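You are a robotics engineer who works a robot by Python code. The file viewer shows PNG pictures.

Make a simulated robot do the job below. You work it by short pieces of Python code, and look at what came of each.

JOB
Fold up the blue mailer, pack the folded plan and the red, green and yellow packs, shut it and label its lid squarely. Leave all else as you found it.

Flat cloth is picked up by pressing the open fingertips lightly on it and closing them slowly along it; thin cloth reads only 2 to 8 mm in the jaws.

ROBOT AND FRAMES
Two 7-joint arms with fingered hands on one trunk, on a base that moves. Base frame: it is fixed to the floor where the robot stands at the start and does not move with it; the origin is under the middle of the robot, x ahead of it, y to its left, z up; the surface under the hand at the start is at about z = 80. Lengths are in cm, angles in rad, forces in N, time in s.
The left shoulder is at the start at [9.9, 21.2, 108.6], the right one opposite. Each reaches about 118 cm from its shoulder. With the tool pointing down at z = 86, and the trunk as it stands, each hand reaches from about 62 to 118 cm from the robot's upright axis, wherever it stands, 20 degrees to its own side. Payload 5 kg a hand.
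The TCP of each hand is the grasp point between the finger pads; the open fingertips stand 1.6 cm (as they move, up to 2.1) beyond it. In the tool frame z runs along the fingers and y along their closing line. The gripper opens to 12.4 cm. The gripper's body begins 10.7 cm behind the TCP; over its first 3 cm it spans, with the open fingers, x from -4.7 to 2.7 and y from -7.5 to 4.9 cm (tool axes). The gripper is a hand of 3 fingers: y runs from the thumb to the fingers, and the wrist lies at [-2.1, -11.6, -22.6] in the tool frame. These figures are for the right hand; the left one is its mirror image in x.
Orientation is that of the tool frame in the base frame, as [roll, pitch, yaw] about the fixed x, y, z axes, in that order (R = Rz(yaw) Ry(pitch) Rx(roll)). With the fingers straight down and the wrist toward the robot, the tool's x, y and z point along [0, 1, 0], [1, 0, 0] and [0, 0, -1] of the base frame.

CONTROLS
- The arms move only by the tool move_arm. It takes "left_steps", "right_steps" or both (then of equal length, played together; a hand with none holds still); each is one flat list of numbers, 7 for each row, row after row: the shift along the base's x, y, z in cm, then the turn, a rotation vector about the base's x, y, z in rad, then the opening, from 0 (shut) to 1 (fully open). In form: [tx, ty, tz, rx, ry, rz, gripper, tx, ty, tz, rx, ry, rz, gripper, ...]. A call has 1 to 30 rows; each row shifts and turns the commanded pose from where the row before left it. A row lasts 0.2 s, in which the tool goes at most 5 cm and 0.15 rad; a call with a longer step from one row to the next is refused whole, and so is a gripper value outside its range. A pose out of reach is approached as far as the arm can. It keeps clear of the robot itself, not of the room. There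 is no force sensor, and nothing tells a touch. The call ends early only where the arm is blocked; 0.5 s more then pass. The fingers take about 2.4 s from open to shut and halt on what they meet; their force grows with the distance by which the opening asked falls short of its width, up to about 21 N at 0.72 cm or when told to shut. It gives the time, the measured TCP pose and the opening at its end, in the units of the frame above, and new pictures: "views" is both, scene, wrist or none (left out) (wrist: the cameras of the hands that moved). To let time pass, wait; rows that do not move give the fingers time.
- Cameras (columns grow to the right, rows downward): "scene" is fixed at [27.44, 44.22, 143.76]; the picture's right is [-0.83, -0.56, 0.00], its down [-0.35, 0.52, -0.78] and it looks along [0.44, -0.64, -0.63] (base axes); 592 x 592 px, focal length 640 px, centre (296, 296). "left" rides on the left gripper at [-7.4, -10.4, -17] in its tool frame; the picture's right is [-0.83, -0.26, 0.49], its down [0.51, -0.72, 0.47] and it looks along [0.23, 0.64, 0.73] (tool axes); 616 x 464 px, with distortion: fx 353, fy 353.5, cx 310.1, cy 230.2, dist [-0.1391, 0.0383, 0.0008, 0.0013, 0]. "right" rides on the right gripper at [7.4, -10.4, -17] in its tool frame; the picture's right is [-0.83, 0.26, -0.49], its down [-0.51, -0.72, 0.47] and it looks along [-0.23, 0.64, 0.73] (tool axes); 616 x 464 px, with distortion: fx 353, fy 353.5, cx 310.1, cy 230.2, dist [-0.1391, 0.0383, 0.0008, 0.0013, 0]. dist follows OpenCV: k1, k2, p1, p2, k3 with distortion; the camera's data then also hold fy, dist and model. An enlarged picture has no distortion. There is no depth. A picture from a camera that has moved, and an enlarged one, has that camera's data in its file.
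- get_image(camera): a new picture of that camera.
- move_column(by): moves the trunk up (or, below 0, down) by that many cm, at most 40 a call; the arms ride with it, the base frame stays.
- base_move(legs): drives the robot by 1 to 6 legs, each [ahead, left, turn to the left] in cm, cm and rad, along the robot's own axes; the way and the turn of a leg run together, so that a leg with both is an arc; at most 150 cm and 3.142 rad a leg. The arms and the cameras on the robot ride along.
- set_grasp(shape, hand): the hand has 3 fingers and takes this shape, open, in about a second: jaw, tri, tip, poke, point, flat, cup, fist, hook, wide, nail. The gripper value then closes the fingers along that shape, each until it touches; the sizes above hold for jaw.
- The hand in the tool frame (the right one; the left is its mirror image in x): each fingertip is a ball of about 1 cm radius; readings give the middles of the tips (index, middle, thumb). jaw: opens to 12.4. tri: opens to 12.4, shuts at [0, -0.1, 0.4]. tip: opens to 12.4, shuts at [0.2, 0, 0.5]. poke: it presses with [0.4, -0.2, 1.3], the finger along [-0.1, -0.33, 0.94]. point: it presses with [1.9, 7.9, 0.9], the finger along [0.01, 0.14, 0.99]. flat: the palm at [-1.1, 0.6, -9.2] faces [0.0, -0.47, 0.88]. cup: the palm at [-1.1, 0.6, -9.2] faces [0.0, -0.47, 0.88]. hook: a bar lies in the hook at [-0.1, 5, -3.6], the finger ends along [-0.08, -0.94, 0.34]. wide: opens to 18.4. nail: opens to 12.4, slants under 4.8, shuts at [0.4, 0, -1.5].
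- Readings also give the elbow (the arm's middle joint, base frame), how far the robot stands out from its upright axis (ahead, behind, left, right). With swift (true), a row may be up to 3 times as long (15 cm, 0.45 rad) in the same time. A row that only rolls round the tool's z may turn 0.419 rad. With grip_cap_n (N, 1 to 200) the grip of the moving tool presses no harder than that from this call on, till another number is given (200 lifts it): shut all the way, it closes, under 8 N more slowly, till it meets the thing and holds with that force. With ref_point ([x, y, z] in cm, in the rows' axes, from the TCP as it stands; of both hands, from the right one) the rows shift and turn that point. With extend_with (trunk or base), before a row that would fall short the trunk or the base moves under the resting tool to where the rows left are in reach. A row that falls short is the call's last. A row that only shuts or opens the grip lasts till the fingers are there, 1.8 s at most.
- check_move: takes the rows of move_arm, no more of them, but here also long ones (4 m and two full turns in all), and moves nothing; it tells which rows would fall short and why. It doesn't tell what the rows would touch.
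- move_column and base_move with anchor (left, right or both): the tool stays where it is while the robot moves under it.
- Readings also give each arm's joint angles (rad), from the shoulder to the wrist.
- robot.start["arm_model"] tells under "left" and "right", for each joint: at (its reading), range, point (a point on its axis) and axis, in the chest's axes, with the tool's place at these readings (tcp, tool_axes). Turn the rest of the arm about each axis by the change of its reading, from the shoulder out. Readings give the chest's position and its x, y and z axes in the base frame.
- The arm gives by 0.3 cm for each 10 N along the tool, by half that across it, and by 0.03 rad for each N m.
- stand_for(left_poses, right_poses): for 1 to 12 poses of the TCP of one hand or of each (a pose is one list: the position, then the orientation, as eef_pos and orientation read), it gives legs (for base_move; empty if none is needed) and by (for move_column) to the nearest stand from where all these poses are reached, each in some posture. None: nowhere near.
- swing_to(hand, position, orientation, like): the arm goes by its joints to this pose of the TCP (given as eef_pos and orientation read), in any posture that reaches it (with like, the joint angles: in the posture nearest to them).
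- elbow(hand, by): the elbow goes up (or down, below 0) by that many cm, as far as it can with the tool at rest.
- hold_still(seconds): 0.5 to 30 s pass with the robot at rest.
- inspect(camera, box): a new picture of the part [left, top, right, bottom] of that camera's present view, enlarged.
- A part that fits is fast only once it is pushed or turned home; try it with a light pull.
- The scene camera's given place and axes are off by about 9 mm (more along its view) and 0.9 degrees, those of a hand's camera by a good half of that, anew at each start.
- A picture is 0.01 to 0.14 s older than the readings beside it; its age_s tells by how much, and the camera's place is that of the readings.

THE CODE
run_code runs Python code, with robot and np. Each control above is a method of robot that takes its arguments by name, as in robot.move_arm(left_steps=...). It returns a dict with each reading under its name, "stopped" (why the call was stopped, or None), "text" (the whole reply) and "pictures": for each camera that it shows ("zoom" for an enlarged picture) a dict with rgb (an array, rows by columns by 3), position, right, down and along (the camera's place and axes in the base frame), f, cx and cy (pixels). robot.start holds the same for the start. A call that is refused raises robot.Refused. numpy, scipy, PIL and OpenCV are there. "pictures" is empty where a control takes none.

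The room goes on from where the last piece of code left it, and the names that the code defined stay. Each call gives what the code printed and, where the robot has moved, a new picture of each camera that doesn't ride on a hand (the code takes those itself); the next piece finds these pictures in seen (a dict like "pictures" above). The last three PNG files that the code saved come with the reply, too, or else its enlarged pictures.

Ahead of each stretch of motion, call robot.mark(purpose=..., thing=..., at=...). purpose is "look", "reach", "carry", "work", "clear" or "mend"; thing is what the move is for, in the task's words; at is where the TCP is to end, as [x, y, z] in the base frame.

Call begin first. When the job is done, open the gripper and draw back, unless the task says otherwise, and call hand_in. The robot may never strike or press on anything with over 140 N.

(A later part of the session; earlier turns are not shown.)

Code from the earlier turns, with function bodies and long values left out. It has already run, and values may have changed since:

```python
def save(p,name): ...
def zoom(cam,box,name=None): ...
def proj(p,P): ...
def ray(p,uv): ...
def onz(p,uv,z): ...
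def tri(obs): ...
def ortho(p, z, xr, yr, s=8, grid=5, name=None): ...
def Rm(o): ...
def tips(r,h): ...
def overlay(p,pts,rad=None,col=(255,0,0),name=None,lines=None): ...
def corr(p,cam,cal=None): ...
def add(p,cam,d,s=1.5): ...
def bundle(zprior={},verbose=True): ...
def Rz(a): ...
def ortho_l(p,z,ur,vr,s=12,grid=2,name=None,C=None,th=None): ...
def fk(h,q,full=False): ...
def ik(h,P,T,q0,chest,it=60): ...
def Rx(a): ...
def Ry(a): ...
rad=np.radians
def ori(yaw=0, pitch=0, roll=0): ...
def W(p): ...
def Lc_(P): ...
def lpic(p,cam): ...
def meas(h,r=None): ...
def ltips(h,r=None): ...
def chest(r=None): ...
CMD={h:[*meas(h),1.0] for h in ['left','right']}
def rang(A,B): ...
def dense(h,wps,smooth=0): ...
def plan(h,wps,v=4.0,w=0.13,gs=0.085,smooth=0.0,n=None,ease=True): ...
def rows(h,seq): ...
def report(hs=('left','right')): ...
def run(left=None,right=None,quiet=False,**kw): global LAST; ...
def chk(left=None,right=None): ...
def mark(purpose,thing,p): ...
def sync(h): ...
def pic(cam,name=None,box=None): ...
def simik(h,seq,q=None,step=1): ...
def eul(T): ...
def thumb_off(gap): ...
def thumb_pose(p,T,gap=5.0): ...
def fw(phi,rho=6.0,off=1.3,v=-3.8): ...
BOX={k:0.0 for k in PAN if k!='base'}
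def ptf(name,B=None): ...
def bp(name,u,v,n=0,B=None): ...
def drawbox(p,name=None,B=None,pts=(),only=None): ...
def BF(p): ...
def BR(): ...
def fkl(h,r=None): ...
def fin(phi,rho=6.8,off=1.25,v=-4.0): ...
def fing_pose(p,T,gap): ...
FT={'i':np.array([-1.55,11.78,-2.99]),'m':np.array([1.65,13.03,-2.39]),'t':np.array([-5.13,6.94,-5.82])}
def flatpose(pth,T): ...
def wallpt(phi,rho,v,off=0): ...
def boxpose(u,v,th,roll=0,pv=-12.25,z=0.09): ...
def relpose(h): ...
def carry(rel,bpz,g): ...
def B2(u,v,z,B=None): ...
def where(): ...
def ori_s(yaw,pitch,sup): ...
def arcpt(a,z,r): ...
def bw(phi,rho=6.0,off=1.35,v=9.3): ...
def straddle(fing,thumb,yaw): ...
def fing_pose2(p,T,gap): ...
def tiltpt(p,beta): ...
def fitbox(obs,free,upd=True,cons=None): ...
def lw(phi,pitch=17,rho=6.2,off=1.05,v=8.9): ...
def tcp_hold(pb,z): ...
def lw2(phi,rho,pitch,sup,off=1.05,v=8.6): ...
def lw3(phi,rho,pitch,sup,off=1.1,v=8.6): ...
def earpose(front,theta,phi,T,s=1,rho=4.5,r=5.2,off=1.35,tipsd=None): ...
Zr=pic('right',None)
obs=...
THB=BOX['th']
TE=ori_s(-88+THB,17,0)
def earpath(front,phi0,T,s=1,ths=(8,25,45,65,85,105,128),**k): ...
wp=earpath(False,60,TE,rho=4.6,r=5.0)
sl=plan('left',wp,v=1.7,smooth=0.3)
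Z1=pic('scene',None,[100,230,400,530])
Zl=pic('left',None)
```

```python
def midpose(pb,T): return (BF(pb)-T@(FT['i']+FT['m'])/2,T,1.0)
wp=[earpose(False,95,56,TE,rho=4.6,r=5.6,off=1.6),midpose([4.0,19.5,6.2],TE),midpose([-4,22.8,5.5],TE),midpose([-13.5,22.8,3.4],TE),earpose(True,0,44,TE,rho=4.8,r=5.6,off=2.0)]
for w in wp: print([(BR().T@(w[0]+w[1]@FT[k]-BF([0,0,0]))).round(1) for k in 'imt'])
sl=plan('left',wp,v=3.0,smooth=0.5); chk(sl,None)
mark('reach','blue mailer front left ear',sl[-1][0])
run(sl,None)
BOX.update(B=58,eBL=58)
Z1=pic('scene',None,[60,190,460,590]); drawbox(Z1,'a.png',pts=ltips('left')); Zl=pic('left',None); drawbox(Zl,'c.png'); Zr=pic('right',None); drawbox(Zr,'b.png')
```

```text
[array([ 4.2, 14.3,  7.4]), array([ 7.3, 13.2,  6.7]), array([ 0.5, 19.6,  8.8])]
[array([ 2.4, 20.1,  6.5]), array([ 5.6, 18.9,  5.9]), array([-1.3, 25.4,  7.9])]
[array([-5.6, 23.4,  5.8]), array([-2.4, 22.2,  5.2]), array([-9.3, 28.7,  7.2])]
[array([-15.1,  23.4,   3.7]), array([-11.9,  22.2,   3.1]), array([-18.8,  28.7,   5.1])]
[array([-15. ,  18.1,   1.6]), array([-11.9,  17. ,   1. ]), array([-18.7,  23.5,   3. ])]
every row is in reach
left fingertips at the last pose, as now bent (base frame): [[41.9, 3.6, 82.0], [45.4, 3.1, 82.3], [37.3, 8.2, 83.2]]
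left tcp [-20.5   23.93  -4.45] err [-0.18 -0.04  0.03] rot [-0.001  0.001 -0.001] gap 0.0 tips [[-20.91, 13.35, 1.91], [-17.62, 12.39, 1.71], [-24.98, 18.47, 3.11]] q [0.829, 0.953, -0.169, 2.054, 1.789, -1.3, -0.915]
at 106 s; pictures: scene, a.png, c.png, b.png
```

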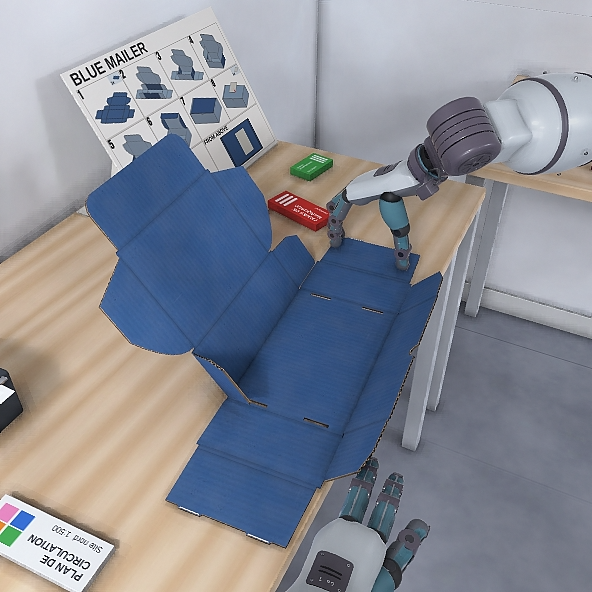

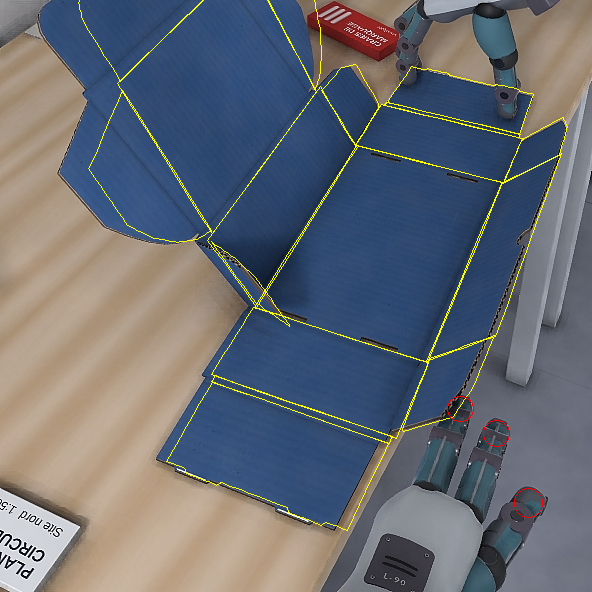

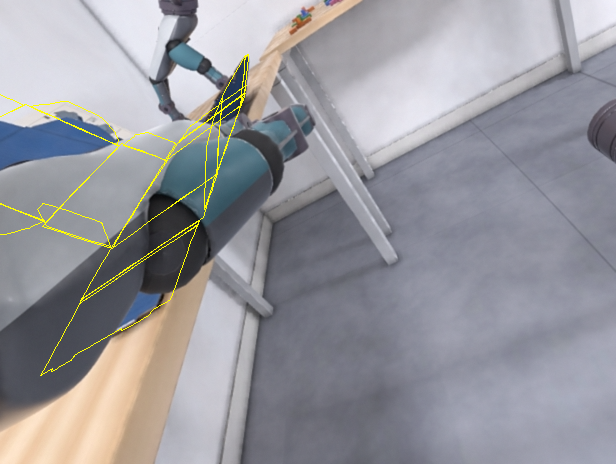

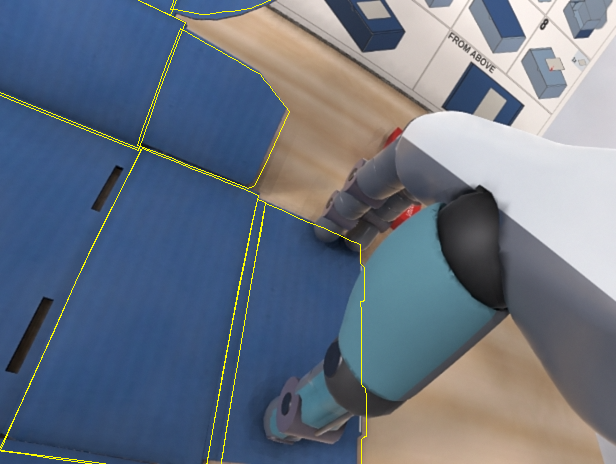

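```python
obs=[(Z1,'dL',28.2,18.17,0,(58,173)),(Z1,'lid',31.4,11.25,0,(84,97)),(Z1,'eBR',14.0,-19.6,0,(341,67)),(Z1,'eFL',-13.95,19.6,0,(441,415)),(Z1,'eFL',-8.7,19.6,0,(400,429)),(Z1,'base',-2.6,11.48,0,(362,336)),(Z1,'base',-5.8,11.47,0,(398,344)),(Z1,'iL',7.35,28.52,0,(156,459)),(Z1,'iL',-7.35,28.52,0,(335,530)),(Z1,'eFR',-13.95,-19.6,0,(563,118)),(Z1,'lid',16,11.3,0,(199,236)),(Z1,'base',5.86,-11.95,0,(371,152)),(Z1,'eBL',8.7,19.6,0,(282,313)),(Z1,'F',-15.73,12.1,0,(493,338)),
(Zr,'base',8.1,-12.2,0,(141,150)),(Zr,'eBR',14.0,-19.6,0,(290,112))]
fitbox(obs,['u','v','th','F','B','lid','eBL','eFL']); where()
THB=BOX['th']; TE=ori_s(-88+THB,17,0)
wp=earpath(True,48,TE,rho=4.6,r=5.0,ths=(10,25,45,65,85,105,126))
for w in wp: print([(BR().T@(w[0]+w[1]@FT[k]-BF([0,0,0]))).round(1) for k in 'imt'])
sl=plan('left',wp,v=1.7,smooth=0.3); chk(sl,None)
```

```text
{'u': -3.83, 'v': -3.17, 'th': 4.19, 'F': 45.54, 'B': 50.41, 'lid': 2.27, 'eBL': 61.74, 'eFL': 1.27} res [[0, 2], [-1, -4], [9, -1], [1, 1], [-7, 0], [2, 0], [2, 4], [3, 0], [2, -1], [0, 2], [0, -2], [2, 0], [-1, -1], [-3, 0], [1, -4], [-1, -2]]
right tips in base [array([  6.4 , -24.96,   1.01]), array([  6.55, -27.41,   1.21]), array([ -5.59, -23.45,   1.01])]
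left tips in base [array([-15.83,  17.73,   1.82]), array([-12.62,  16.53,   1.62]), array([-19.52,  23.13,   3.02])]
[array([-13.6,  17.9,   3. ]), array([-10.5,  16.7,   2.4]), array([-17.3,  23.2,   4.4])]
[array([-12.2,  18.2,   4.1]), array([-9.1, 17. ,  3.5]), array([-15.9,  23.5,   5.5])]
[array([-10.7,  17.9,   5.1]), array([-7.5, 16.7,  4.5]), array([-14.4,  23.2,   6.5])]
[array([-9.5, 16.7,  6.1]), array([-6.4, 15.6,  5.5]), array([-13.2,  22.1,   7.6])]
[array([-9. , 14.9,  6.9]), array([-5.8, 13.8,  6.3]), array([-12.7,  20.3,   8.4])]
[array([-9.1, 12.8,  7.3]), array([-6. , 11.7,  6.7]), array([-12.8,  18.2,   8.7])]
[array([-9.9, 10.7,  7. ]), array([-6.7,  9.5,  6.4]), array([-13.6,  16. ,   8.4])]
every row is in reach
left fingertips at the last pose, as now bent (base frame): [[49.0, -2.3, 87.4], [52.4, -2.8, 87.2], [44.4, 2.4, 88.6]]
at 106 s; pictures: scene
```

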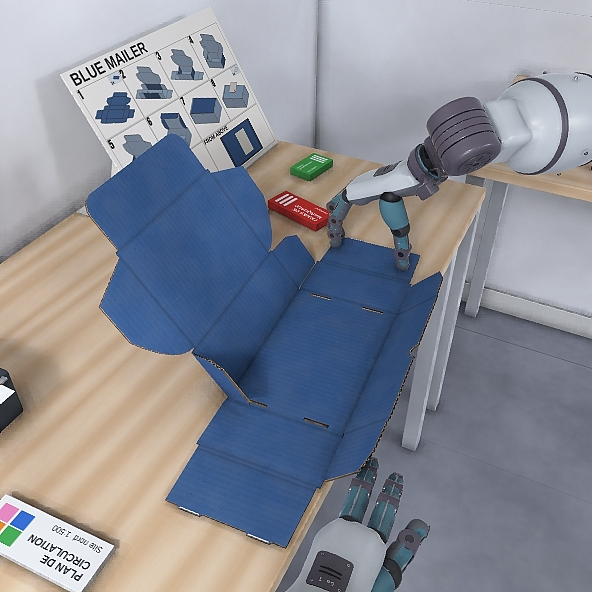

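```python
mark('work','blue mailer front left ear',sl[-1][0])
run(sl,None)
BOX.update(F=42,eFL=122)
Z1=pic('scene',None,[160,250,460,550]); drawbox(Z1,'a.png',pts=ltips('left')); Zl=pic('left',None); drawbox(Zl,'c.png')
```

```text
left tcp [-14.19  17.24   0.96] err [-0.21 -0.03  0.04] rot [-0.005  0.    -0.001] gap 11.91 tips [[-14.68, 6.83, 7.37], [-11.46, 5.68, 7.16], [-18.74, 11.87, 8.53]] q [1.129, 0.812, -0.34, 1.979, 1.709, -1.37, -0.763]
at 109 s; pictures: scene, a.png, c.png
```

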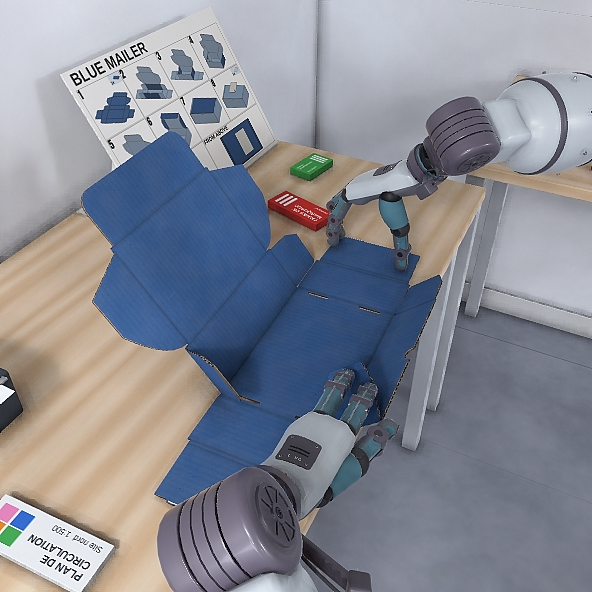

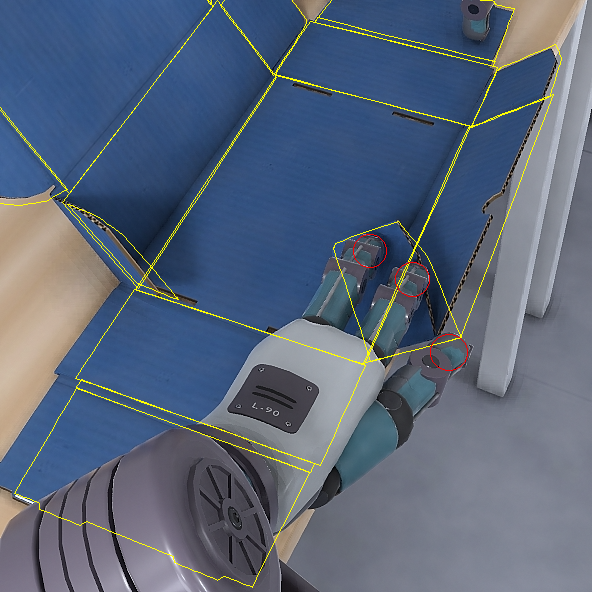

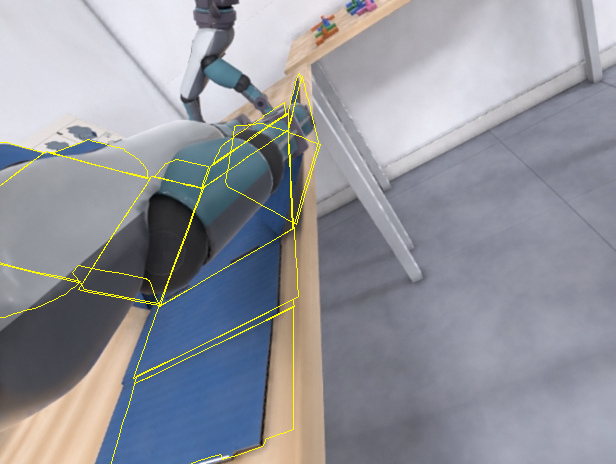

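```python
BOX.update(u=-3.3,v=-3.1,th=2.7,F=47,eFL=60)
TS=ori_s(-72,13,0)
def tippose(p,T,k='m'): return (np.array(p,float)-T@FT[k],T,1.0)
sl=plan('left',[earpose(True,95,46,TE,rho=4.6,r=5.6,off=1.7),midpose([-9.5,21,6.0],TE),tippose([-16.8,30,3.5],TS)],v=2.6,smooth=0.5)
Tp=ori(42,0)
def idx_pose(p,T,gap=12.4): return (np.array(p,float)-T@np.array([0.9,gap/2+0.95,0.4]),T,gap/12.4)
p0=CMD['right'][0]
sr=plan('right',[(p0+[0,0,8],ori(0,0),0.9),idx_pose(BF([-1.5,-8,8.5]),ori(30,0)),idx_pose(BF([-5.0,-2.5,5.0]),Tp),idx_pose(BF([-6.0,-2.5,1.9]),Tp)],v=3.2,smooth=0.7)
sr=[tuple(CMD['right'])]*4+sr
chk(sl+[sl[-1]]*(len(sr)-len(sl)),sr)
mark('reach','blue mailer front wall',sr[-1][0])
run(sl,sr)
Z1=pic('scene',None,[60,190,460,590]); drawbox(Z1,'a.png',pts=ltips('right')); Zl=pic('left',None); drawbox(Zl,'c.png'); Zr=pic('right',None); drawbox(Zr,'b.png')
```

```text
every row is in reach
left fingertips at the last pose, as now bent (base frame): [[40.4, 20.3, 84.5], [43.9, 20.4, 84.2], [35.0, 23.7, 86.1]]
right fingertips at the last pose, as now bent (base frame): [[55.5, -14.7, 82.0], [57.4, -16.2, 82.1], [47.9, -24.7, 82.1]]
left tcp [-22.05  40.85  -1.08] err [-0.12 -0.1   0.13] rot [-0.     0.001 -0.004] gap 11.91 tips [[-20.29, 30.13, 4.54], [-16.91, 29.67, 4.22], [-25.26, 34.14, 6.11]] q [0.478, 1.119, 0.274, 1.972, 1.915, -1.337, -0.995]
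right tcp [-13.97 -11.23   2.46] err [-0.08  0.11  0.07] rot [ 0.002 -0.001 -0.003] gap 12.0 tips [[-9.35, -5.83, 2.09], [-7.5, -7.67, 1.95], [-19.42, -16.09, 2.29]] q [1.869, 1.016, -1.274, 2.232, 1.141, -1.107, 0.508]
at 113 s; pictures: scene, a.png, c.png, b.png
```

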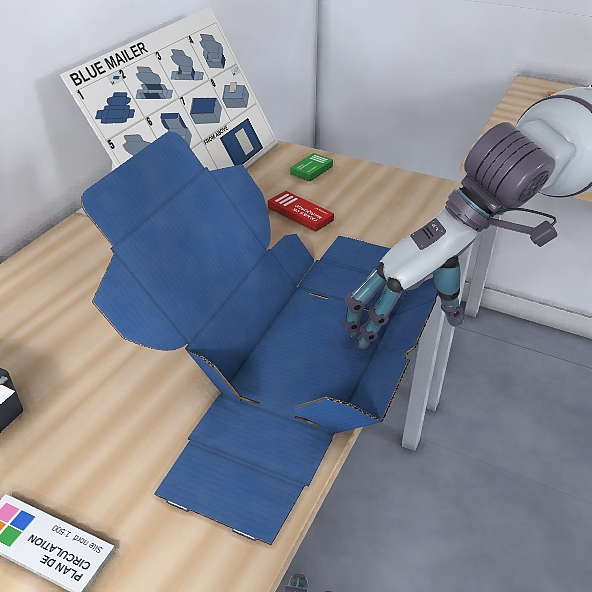

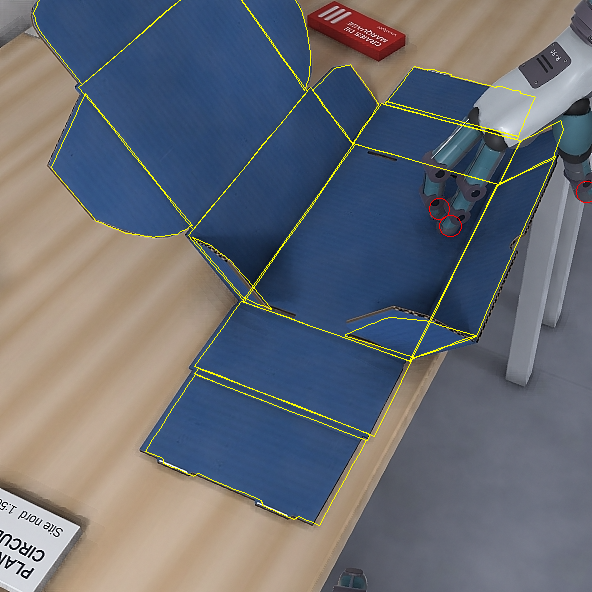

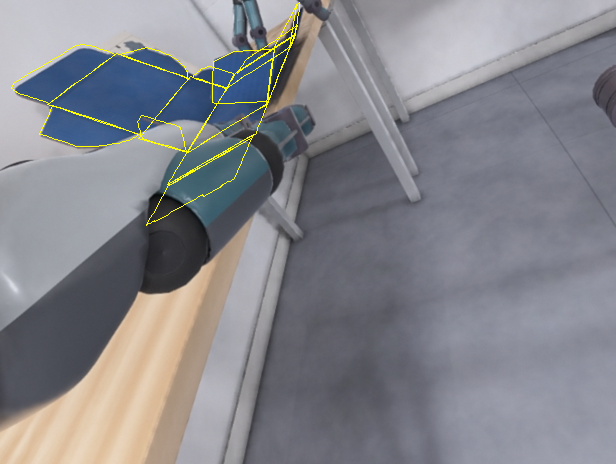

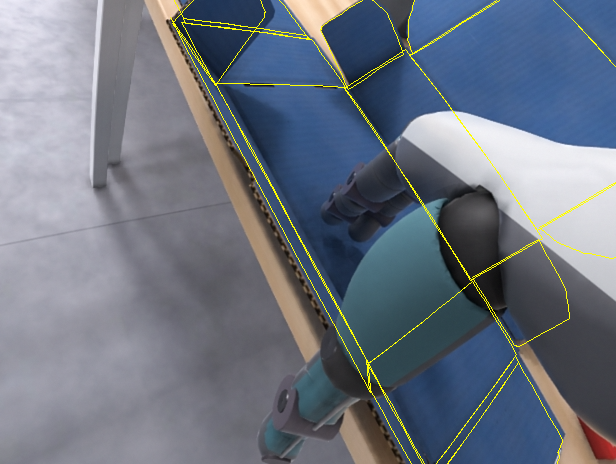

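```python
i0=CMD['right'][0]+Tp@np.array([0.9,7.15,0.4])
sr=plan('right',[idx_pose([i0[0]-1.5,i0[1],1.6],Tp),idx_pose([i0[0]-9.0,i0[1],1.6],Tp)],v=1.3)
chk(None,sr); mark('carry','blue mailer',sr[-1][0])
run(None,sr)
BOX.update(u=-10.3,th=0)
Z1=pic('scene',None,[100,190,500,590]); drawbox(Z1,'a.png',pts=ltips('right')); Zl=pic('left',None); drawbox(Zl,'c.png'); Zr=pic('right',None); drawbox(Zr,'b.png')
```

```text
every row is in reach
right fingertips at the last pose, as now bent (base frame): [[47.1, -15.1, 81.7], [49.0, -16.7, 81.6], [38.4, -26.7, 81.9]]
right tcp [-22.82 -11.52   2.16] err [ 0.07 -0.19  0.16] rot [ 0.003 -0.002 -0.003] gap 12.01 tips [[-18.04, -6.02, 1.86], [-16.35, -7.97, 1.66], [-28.28, -16.39, 1.98]] q [1.827, 1.107, -1.276, 2.45, 1.058, -1.134, 0.649]
at 116 s; pictures: scene, a.png, c.png, b.png
```

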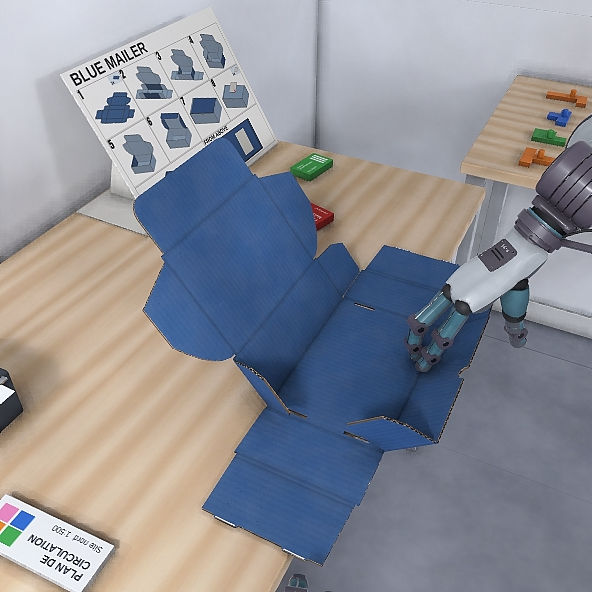

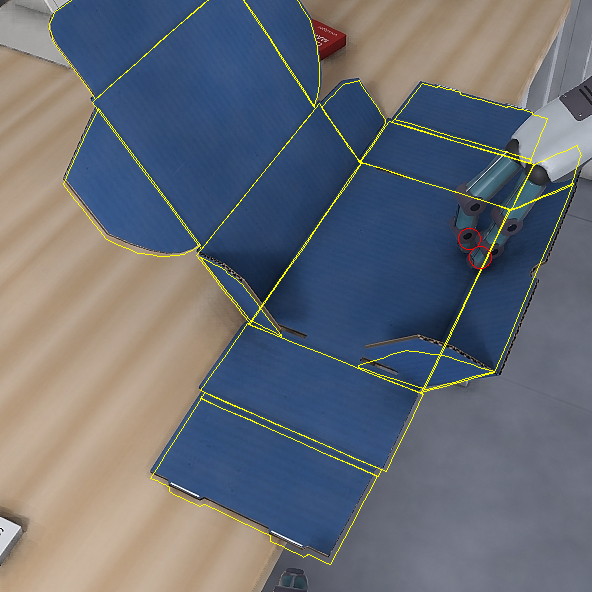

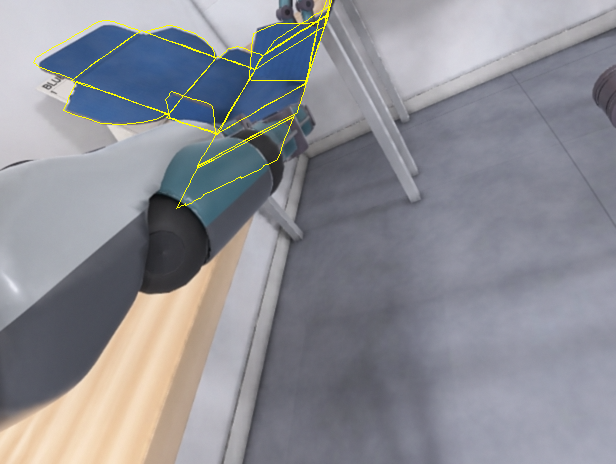

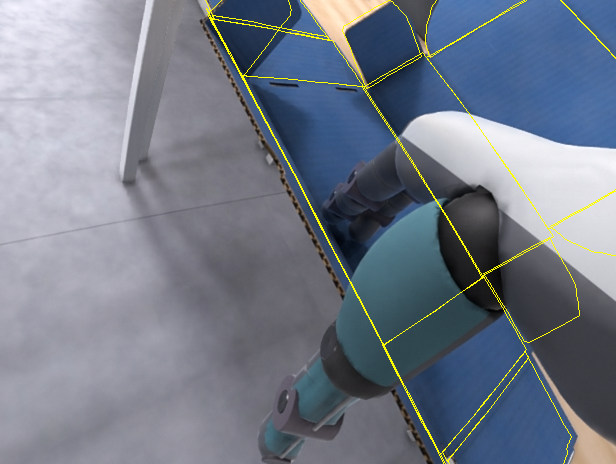

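```python
obs=[(Z1,'dL',28.2,18.17,0,(64,180)),(Z1,'lid',31.4,11.25,0,(93,102)),(Z1,'eBR',14.0,-19.6,0,(341,80)),(Z1,'eFL',-8.7,19.6,0,(365,344)),(Z1,'iL',7.35,28.52,0,(151,470)),(Z1,'iL',-7.35,28.52,0,(331,555)),(Z1,'iR',7.35,-28.52,0,(421,81)),(Z1,'lid',16,11.3,0,(201,244)),(Z1,'base',8.1,-12.2,0,(361,161)),(Z1,'F',-15.73,12.1,0,(498,371)),(Z1,'oL',8.08,20.1,0,(199,387)),(Z1,'eBL',8.7,19.6,0,(279,325)),(Z1,'eFL',-15.17,17.05,0,(451,341))][:-1]
fitbox(obs,['u','v','th','F','B','lid','eBL','eFL']); THB=BOX['th']
TH0_=ori(THB,4)
def hold_pose(pb,z,T,gap=12.4): p=BF([pb[0],pb[1],0]); p[2]=z; return fing_pose2(p,T,gap)
sr=plan('right',[hold_pose([-5,-4],2.6,ori(32,0)),hold_pose([-0.7,-5.5],2.4,TH0_)],v=2.0,w=0.12,smooth=0.4)+[hold_pose([-0.7,-5.5],z,TH0_) for z in (1.6,1.0,0.55)]
TS=ori_s(-72+THB,13,0)
sl=plan('left',[tippose(BF([-6.0,32.3,-1.2]),TS),tippose(BF([-5.8,30.5,-2.5]),TS),tippose(BF([-5.6,26,-2.5]),TS)],v=1.6,smooth=0.5)
n=max(len(sl),len(sr)); sl=sl+[sl[-1]]*(n-len(sl)); sr=sr+[sr[-1]]*(n-len(sr)); chk(sl,sr)
mark('reach','blue mailer left side wall',sl[-1][0])
run(sl,sr); where()
Z1=pic('scene',None,[100,190,500,590]); drawbox(Z1,'a.png',pts=ltips('left')); Zl=pic('left',None); drawbox(Zl,'c.png'); Zr=pic('right',None); drawbox(Zr,'b.png')
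```

```text
{'u': -10.0, 'v': -3.62, 'th': 0.2, 'F': 42.86, 'B': 47.58, 'lid': 6.31, 'eBL': 62.34, 'eFL': 69.09} res [[0, 0], [-1, -3], [15, -1], [0, 0], [1, 2], [0, 2], [0, 0], [-3, 1], [-2, -2], [0, 0], [2, -2], [0, 0]]
every row is in reach
left fingertips at the last pose, as now bent (base frame): [[42.6, 12.9, 78.6], [46.0, 13.0, 78.3], [37.1, 16.3, 80.2]]
right fingertips at the last pose, as now bent (base frame): [[54.9, -16.1, 80.8], [55.2, -18.6, 80.6], [40.6, -18.9, 79.9]]
left tcp [-21.06  33.15  -6.92] err [-0.2  -0.14  0.2 ] rot [-0.     0.004 -0.   ] gap 11.91 tips [[-19.21, 22.44, -1.31], [-15.83, 22.01, -1.63], [-24.19, 26.42, 0.28]] q [0.579, 1.045, 0.049, 2.033, 1.761, -1.22, -0.918]
right tcp [-17.84  -8.74   0.96] err [-0.    0.06  0.46] rot [-0.001 -0.022  0.001] gap 12.12 tips [[-10.7, -7.77, 1.19], [-10.49, -10.34, 1.19], [-25.16, -8.77, 0.01]] q [1.806, 0.845, -1.328, 2.442, 0.618, -1.67, 1.443]
right tips in base [array([-0.72, -4.14,  1.1 ]), array([-0.52, -6.71,  1.1 ]), array([-15.18,  -5.1 ,  -0.08])]
left tips in base [array([-9.12, 26.1 , -1.4 ]), array([-5.74, 25.65, -1.72]), array([-14.09,  30.09,   0.19])]
at 118 s; pictures: scene, a.png, c.png, b.png
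```

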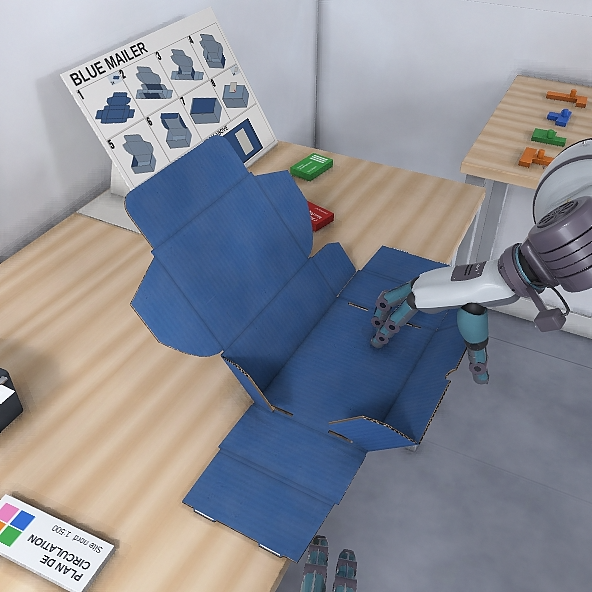

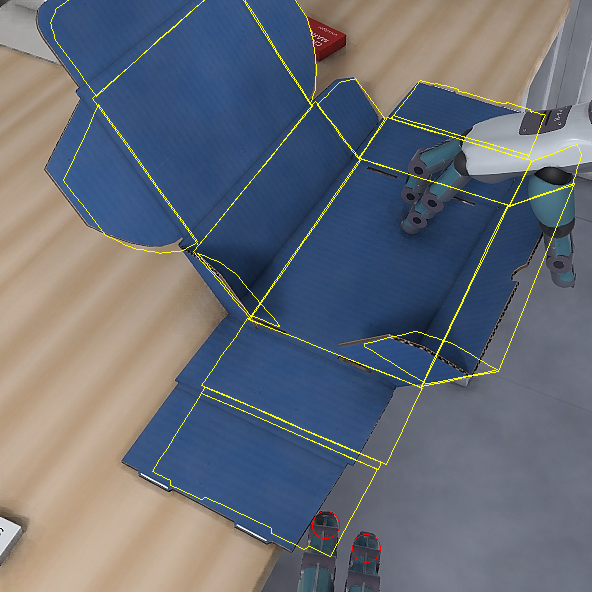

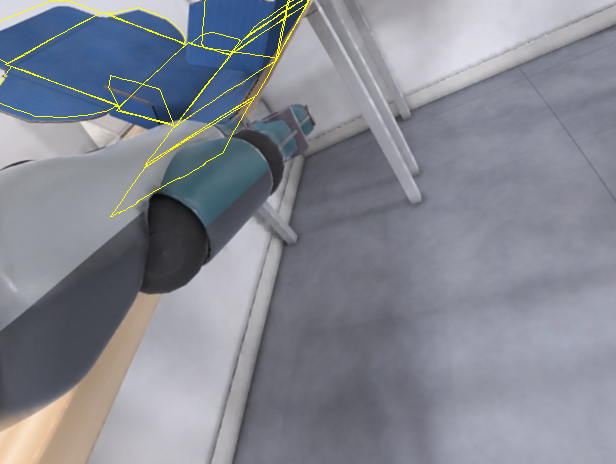

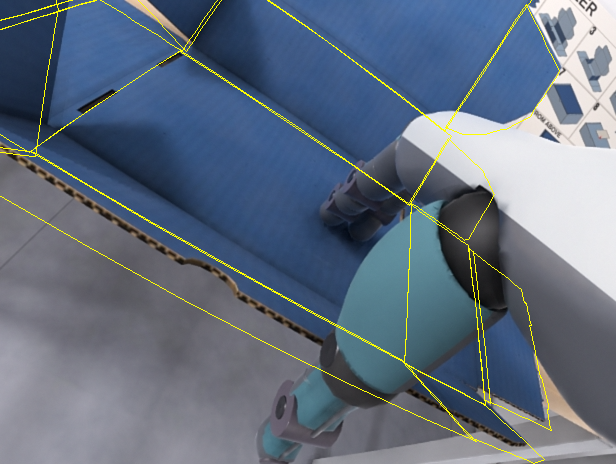

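```python
obs=[(Z1,'dL',28.2,18.17,0,(45,171)),(Z1,'lid',31.4,11.25,0,(76,93)),(Z1,'eFL',-8.7,19.6,0,(339,342)),(Z1,'iL',7.35,28.52,0,(122,460)),(Z1,'iL',-7.35,28.52,0,(293,549)),(Z1,'iR',7.35,-28.52,0,(419,81)),(Z1,'lid',16,11.3,0,(185,238)),(Z1,'base',8.1,-12.2,0,(351,160)),(Z1,'F',-15.73,12.1,0,(471,371)),(Z1,'oL',8.08,20.1,0,(176,381)),(Z1,'oL',-8.08,20.1,0,(352,462)),(Z1,'eBL',8.7,19.6,0,(258,318)),(Zr,'base',-5.8,11.47,0,(77,108))]
fitbox(obs,['u','v','th','F','B','lid','eBL','eFL']); THB=BOX['th']; where()
print(bp('iL',-7.35,28.5),bp('iL',-7.65,20.75),bp('oL',-8.08,20),bp('oL',-8.08,14))
Ze=pic('scene',None,[250,480,362,592]); drawbox(Ze,'a.png',pts=ltips('left'))
print('table edge',[onz(Z1,uv,-0.2).round(2) for uv in [(276,553),(256,590)]])
```

```text
{'u': -8.71, 'v': -2.99, 'th': -2.27, 'F': 43.16, 'B': 49.04, 'lid': 3.56, 'eBL': 64.87, 'eFL': 69.42} res [[-1, -1], [0, -2], [-1, 0], [0, 1], [-1, 3], [0, 1], [-4, 0], [0, -2], [-1, 3], [1, -3], [3, 2], [1, 1], [3, 7]]
right tips in base [array([-1.79, -4.85,  1.1 ]), array([-1.49, -7.41,  1.1 ]), array([-16.2 ,  -6.43,  -0.08])]
left tips in base [array([-11.49,  24.99,  -1.4 ]), array([-8.1 , 24.7 , -1.72]), array([-16.63,  28.77,   0.19])]
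[-14.93031689  25.78062234   0.09      ] [-15.53641708  18.04853707   0.09      ] [-15.99572632  17.31611983   0.09      ] [-16.23288863  11.32080882   0.09      ]
table edge [array([-13.86,  26.22,  -0.2 ]), array([-13.86,  29.16,  -0.2 ])]
at 118 s; pictures: a.png
```

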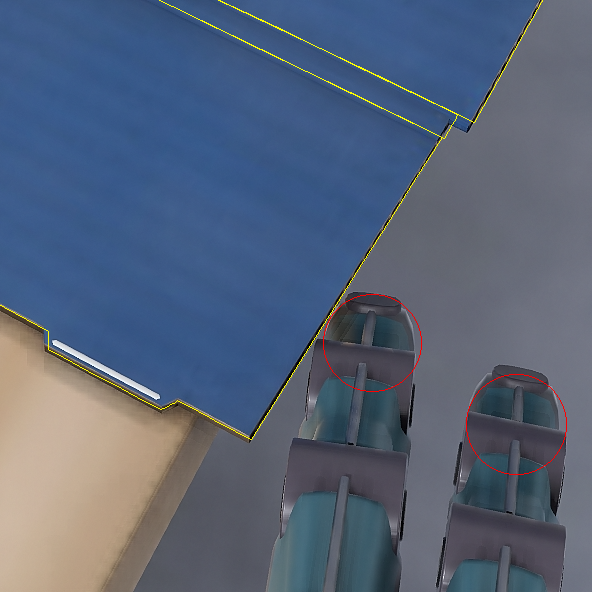

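```python
def sw(al,rho,u,off=1.3,s=1):
    a=rad(al); return np.array([u,s*(12.25+rho*np.cos(a)+off*np.sin(a)),rho*np.sin(a)-off*np.cos(a)-0.1])
TS=ori_s(-72+THB,13,0); TS2=ori_s(-73+THB,8,0)
wp=[tippose([-15.05,20.6,-2.4],TS),tippose([-15.0,20.6,-0.6],TS),tippose([-14.7,20.7,1.0],TS),tippose([-13.6,20.9,2.3],TS),tippose(BF(sw(28,12,-1.5)),TS),tippose(BF(sw(44,13,1.6)),TS2)]
sl=plan('left',wp,v=1.2,smooth=0.35)
sr=[hold_pose([-1.65,-6.1],0.35,TH0_)]
sr=[(CMD['right'][0]+[0,0,-0.22],CMD['right'][1],1.0)]
chk(sl,sr*len(sl)); mark('work','blue mailer left side wall',sl[-1][0])
run(sl,sr); where()
BOX.update(oL=44)
Z1=pic('scene',None,[100,190,500,590]); drawbox(Z1,'a.png',pts=ltips('left')); Zl=pic('left',None); drawbox(Zl,'c.png'); Zr=pic('right',None); drawbox(Zr,'b.png')
```

```text
every row is in reach
left fingertips at the last pose, as now bent (base frame): [[52.4, 11.3, 89.1], [55.8, 11.2, 88.7], [47.2, 14.9, 91.2]]
right fingertips at the last pose, as now bent (base frame): [[54.7, -16.1, 80.5], [55.2, -18.6, 80.5], [40.5, -18.9, 79.7]]
left tcp [-10.99  30.82   4.48] err [-0.18 -0.2   0.04] rot [-0.001  0.003  0.001] gap 0.0 tips [[-9.68, 19.59, 9.14], [-6.41, 19.33, 8.03], [-14.38, 23.71, 11.18]] q [1.19, 0.965, -0.272, 1.866, 1.717, -1.482, -0.747]
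right tcp [-17.6   -8.87   0.97] err [ 0.24 -0.07  0.69] rot [-0.002 -0.035 -0.003] gap 11.75 tips [[-10.45, -7.93, 1.29], [-10.38, -10.48, 1.23], [-24.83, -8.86, 0.11]] q [1.805, 0.845, -1.332, 2.442, 0.597, -1.669, 1.443]
right tips in base [array([-1.54, -5.01,  1.2 ]), array([-1.37, -7.55,  1.14]), array([-15.87,  -6.5 ,   0.02])]
left tips in base [array([-1.85, 22.52,  9.05]), array([ 1.41, 22.39,  7.94]), array([-6.72, 26.45, 11.09])]
at 124 s; pictures: scene, a.png, c.png, b.png
```

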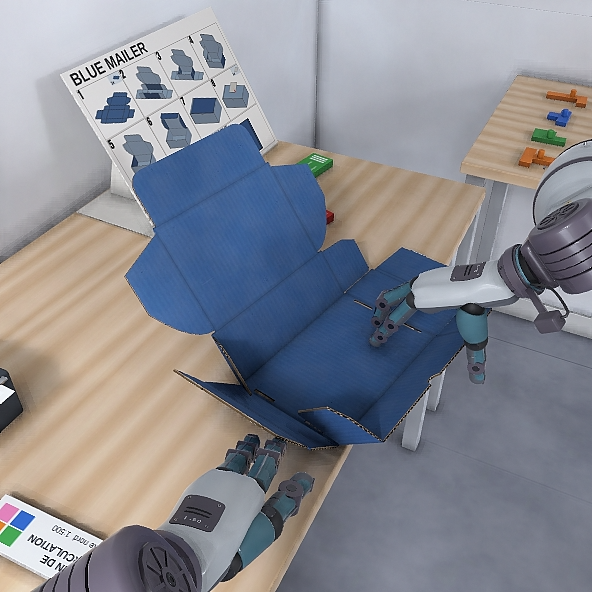

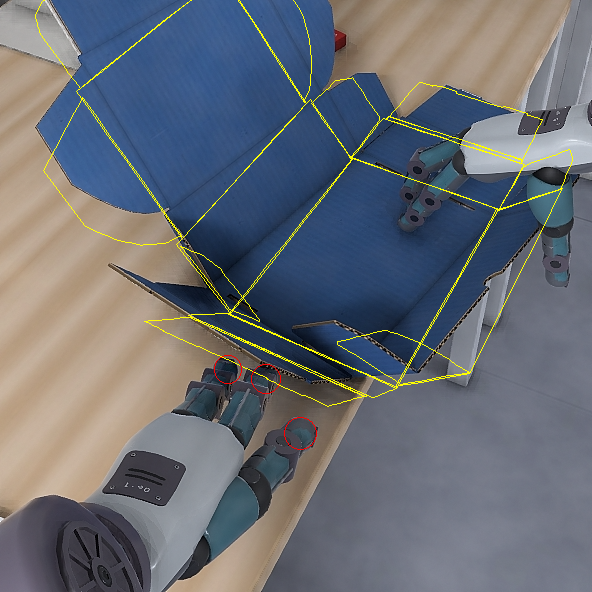

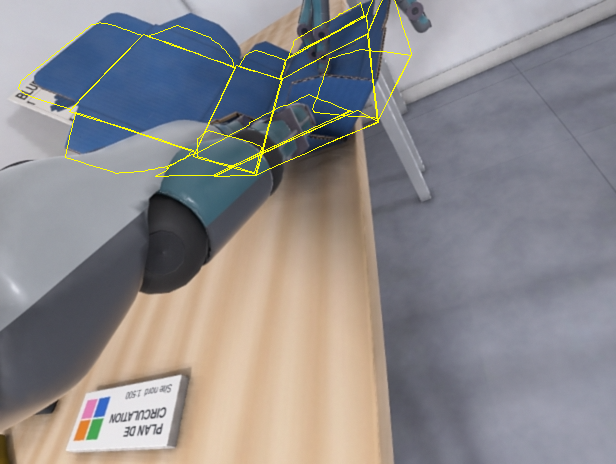

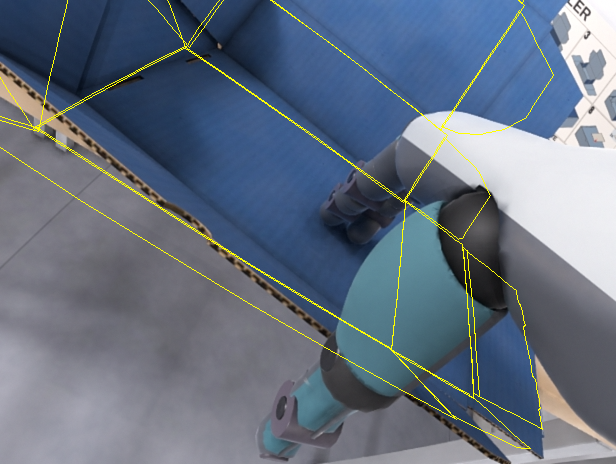

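```python
BOX.update(th=-12,u=-8,v=-3.5)
obs=[(Z1,'dL',28.2,18.17,0,(36,125)),(Z1,'lid',31.4,11.25,0,(76,65)),(Z1,'eFL',-8.7,19.6,0,(293,327)),(Z1,'eFL',-13.95,19.6,0,(334,320)),(Z1,'iL',7.35,28.52,0,(109,264)),(Z1,'iL',-7.35,28.52,0,(287,380)),(Z1,'iR',7.35,-28.52,0,(444,84)),(Z1,'lid',16,11.3,0,(168,209)),(Z1,'base',8.1,-12.2,0,(350,159)),(Z1,'F',-15.73,12.1,0,(416,371)),(Z1,'eBR',14,-19.6,0,(376,73)),(Z1,'eBR',15.17,-17.05,0,(355,73)),(Zr,'base',8.1,12.2,0,(218,47)),(Zr,'base',-2.6,11.48,0,(143,77))]
fitbox(obs,['u','v','th','F','B','lid','eFL','oL','sL']); THB=BOX['th']; where()
drawbox(Z1,'a.png',pts=ltips('left')); drawbox(Zr,'b.png')
pic('scene','c.png',[160,310,400,470])
```

```text
{'u': -7.02, 'v': -3.23, 'th': -10.75, 'F': 42.57, 'B': 54.08, 'lid': -2.44, 'eFL': 67.86, 'oL': 31.17, 'sL': 32.2} res [[-2, 4], [1, -7], [-1, 0], [0, 0], [3, 6], [-22, -13], [-1, 0], [2, 0], [8, -7], [1, 0], [-2, -1], [1, 0], [0, -1], [-2, 1]]
right tips in base [array([-2.5 , -5.25,  1.2 ]), array([-1.96, -7.75,  1.14]), array([-16.45,  -8.85,   0.02])]
left tips in base [array([-6.87, 21.93,  9.05]), array([-3.62, 22.28,  7.94]), array([-12.26,  25.1 ,  11.09])]
at 126 s; pictures: a.png, b.png, c.png
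```

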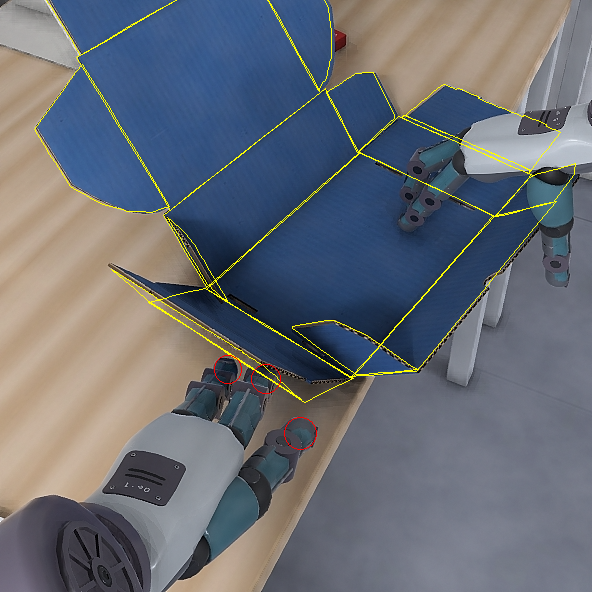

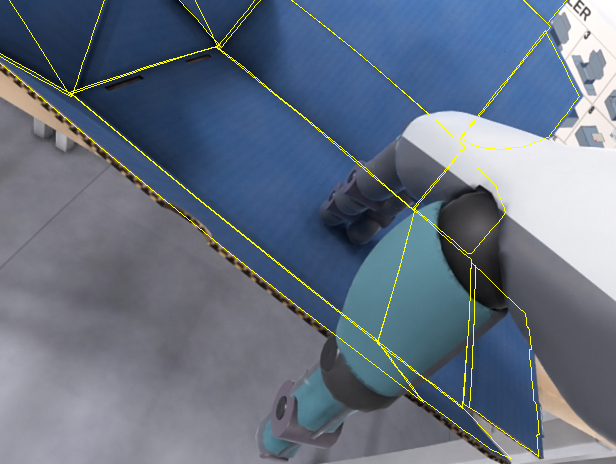

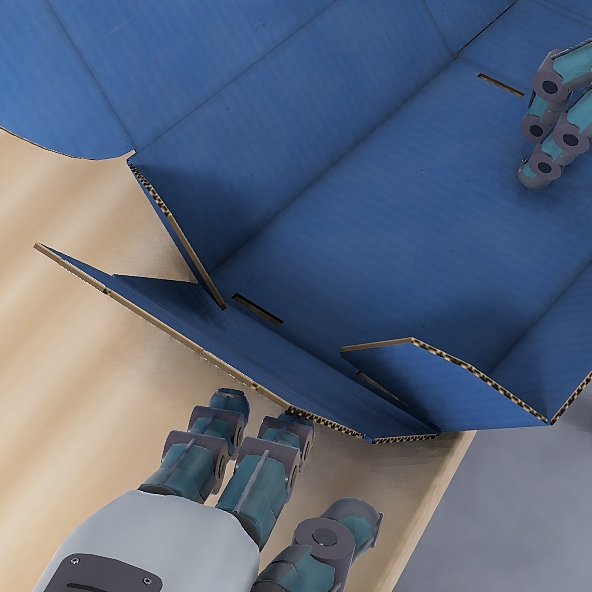

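```python
Zc_=pic('scene',None,[160,310,400,470])
BOX.update(oL=42,sL=5,iL=5)
fitbox([(Zc_,'iL',7.35,28.52,0,(37,242)),(Zc_,'iL',-7.35,28.52,0,(291,405)),(Zc_,'oL',8.08,20.1,0,(112,274)),(Zc_,'oL',-8.08,20.1,0,(376,438)),(Zc_,'eBL',8.7,19.6,0,(226,305)),(Zc_,'eFL',-8.7,19.6,0,(341,348))],['oL','sL','eBL','eFL'])
m0=(ltips('left')[1]-BF([0,0,0]))@BR(); print(m0, (ltips('left')[1]-bp('iL',0,0))@ptf('iL')[0])
TS3=ori_s(-82+THB,8,0)
wp=[tippose(BF(sw(55,13.0,-3.4)),ori_s(-72+THB,8,0)),tippose(BF(sw(68,13.1,-3.2)),ori_s(-79+THB,8,0)),tippose(BF(sw(81,13.2,-3.0)),TS3),tippose(BF(sw(94,13.3,-2.9)),TS3)]
sl=plan('left',wp,v=1.5,w=0.06,smooth=0.35)
chk(sl,None); mark('work','blue mailer left side wall',sl[-1][0])
run(sl,None); where()
BOX.update(oL=89,eFL=88,eBL=88)
Z1=pic('scene',None,[150,230,450,530]); drawbox(Z1,'a.png',pts=ltips('left')); save(Z1,'c.png'); Zl=pic('left',None); Zr=pic('right',None); drawbox(Zr,'b.png')
```

```text
{'oL': 44.21, 'sL': 5.12, 'eBL': 63.03, 'eFL': 67.73} res [[-2, 0], [1, -1], [1, 0], [-1, 0], [1, 2], [-2, -1]]
[-3.61955197 22.28080955  7.93545946] [-3.61955197 24.79206578 -2.1487111 ]
every row is in reach
left fingertips at the last pose, as now bent (base frame): [[52.5, 2.5, 94.4], [55.6, 1.7, 93.4], [48.5, 7.4, 96.5]]
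left tcp [-8.46 22.09  9.82] err [-0.06 -0.03  0.12] rot [-0.    -0.001  0.005] gap 11.91 tips [[-10.55, 10.98, 14.48], [-7.44, 9.54, 14.28], [-13.83, 16.31, 16.5]] q [1.463, 0.764, -0.431, 1.765, 1.759, -1.686, -0.817]
right tips in base [array([-2.55, -5.2 ,  1.22]), array([-2.01, -7.69,  1.16]), array([-16.5 ,  -8.79,   0.06])]
left tips in base [array([-6.12, 13.3 , 14.39]), array([-2.8 , 12.47, 14.19]), array([-10.34,  17.93,  16.41])]
at 134 s; pictures: scene, a.png, c.png, b.png
```

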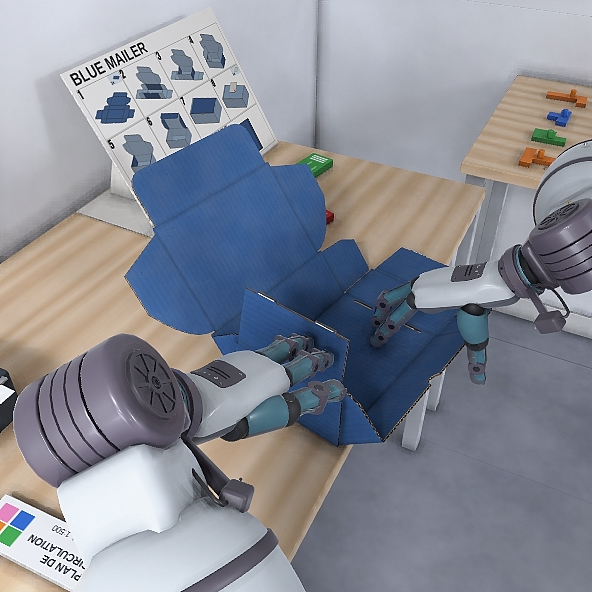

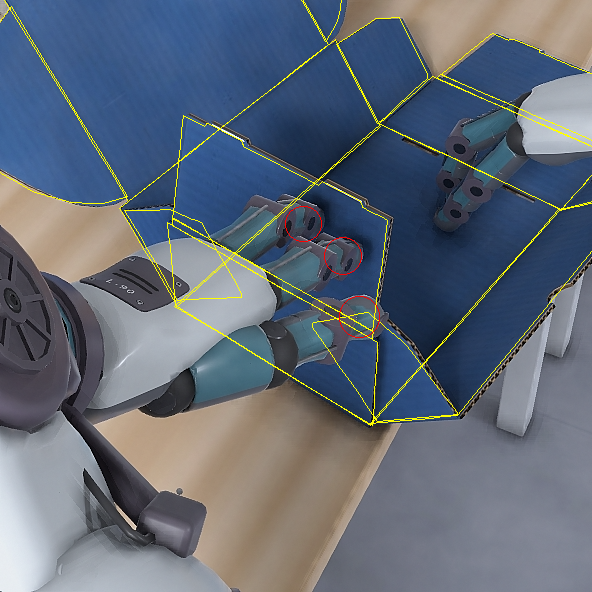

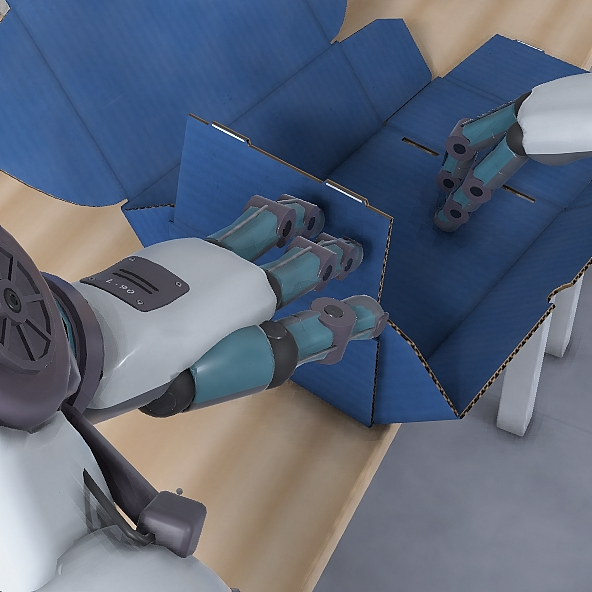

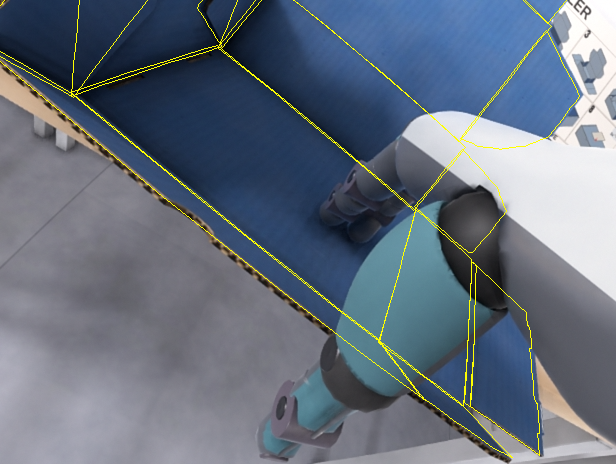

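```python
print(BOX)
print(CMD)
ps=pic('scene','s.png'); pl=pic('left','l.png'); pr=pic('right','r.png')
```

```text
{'F': 42.57050280960062, 'B': 54.08118908031164, 'lid': -2.4388332788451277, 'T': 0.0, 'eFL': 88, 'eBL': 88, 'dL': 0, 'oL': 89, 'sL': 5.124148593078532, 'iL': 5, 'eFR': 0.0, 'eBR': 0, 'dR': 0, 'oR': 0, 'sR': 0.0, 'iR': 0.0, 'u': -7.015323997812763, 'v': -3.2337142541593518, 'th': -10.753759516862768, 'z': 0.09, 'rx': 0, 'ry': 0}
{'left': [array([-8.40414216, 22.12503997,  9.7022216 ]), array([[ 9.98845236e-01, -4.75761111e-02, -6.68638637e-03],
       [-4.80436688e-02, -9.89124543e-01, -1.39012389e-01],
       [ 8.67361738e-19,  1.39173101e-01, -9.90268069e-01]]), 1.0], 'right': [array([-17.84060739,  -8.7997716 ,   0.28014504]), array([[-3.56186953e-03,  9.97557722e-01,  6.97560312e-02],
       [ 9.99993657e-01,  3.55319299e-03,  2.48463458e-04],
       [ 0.00000000e+00,  6.97564737e-02, -9.97564050e-01]]), 1.0]}
at 137 s; pictures: s.png, l.png, r.png
```

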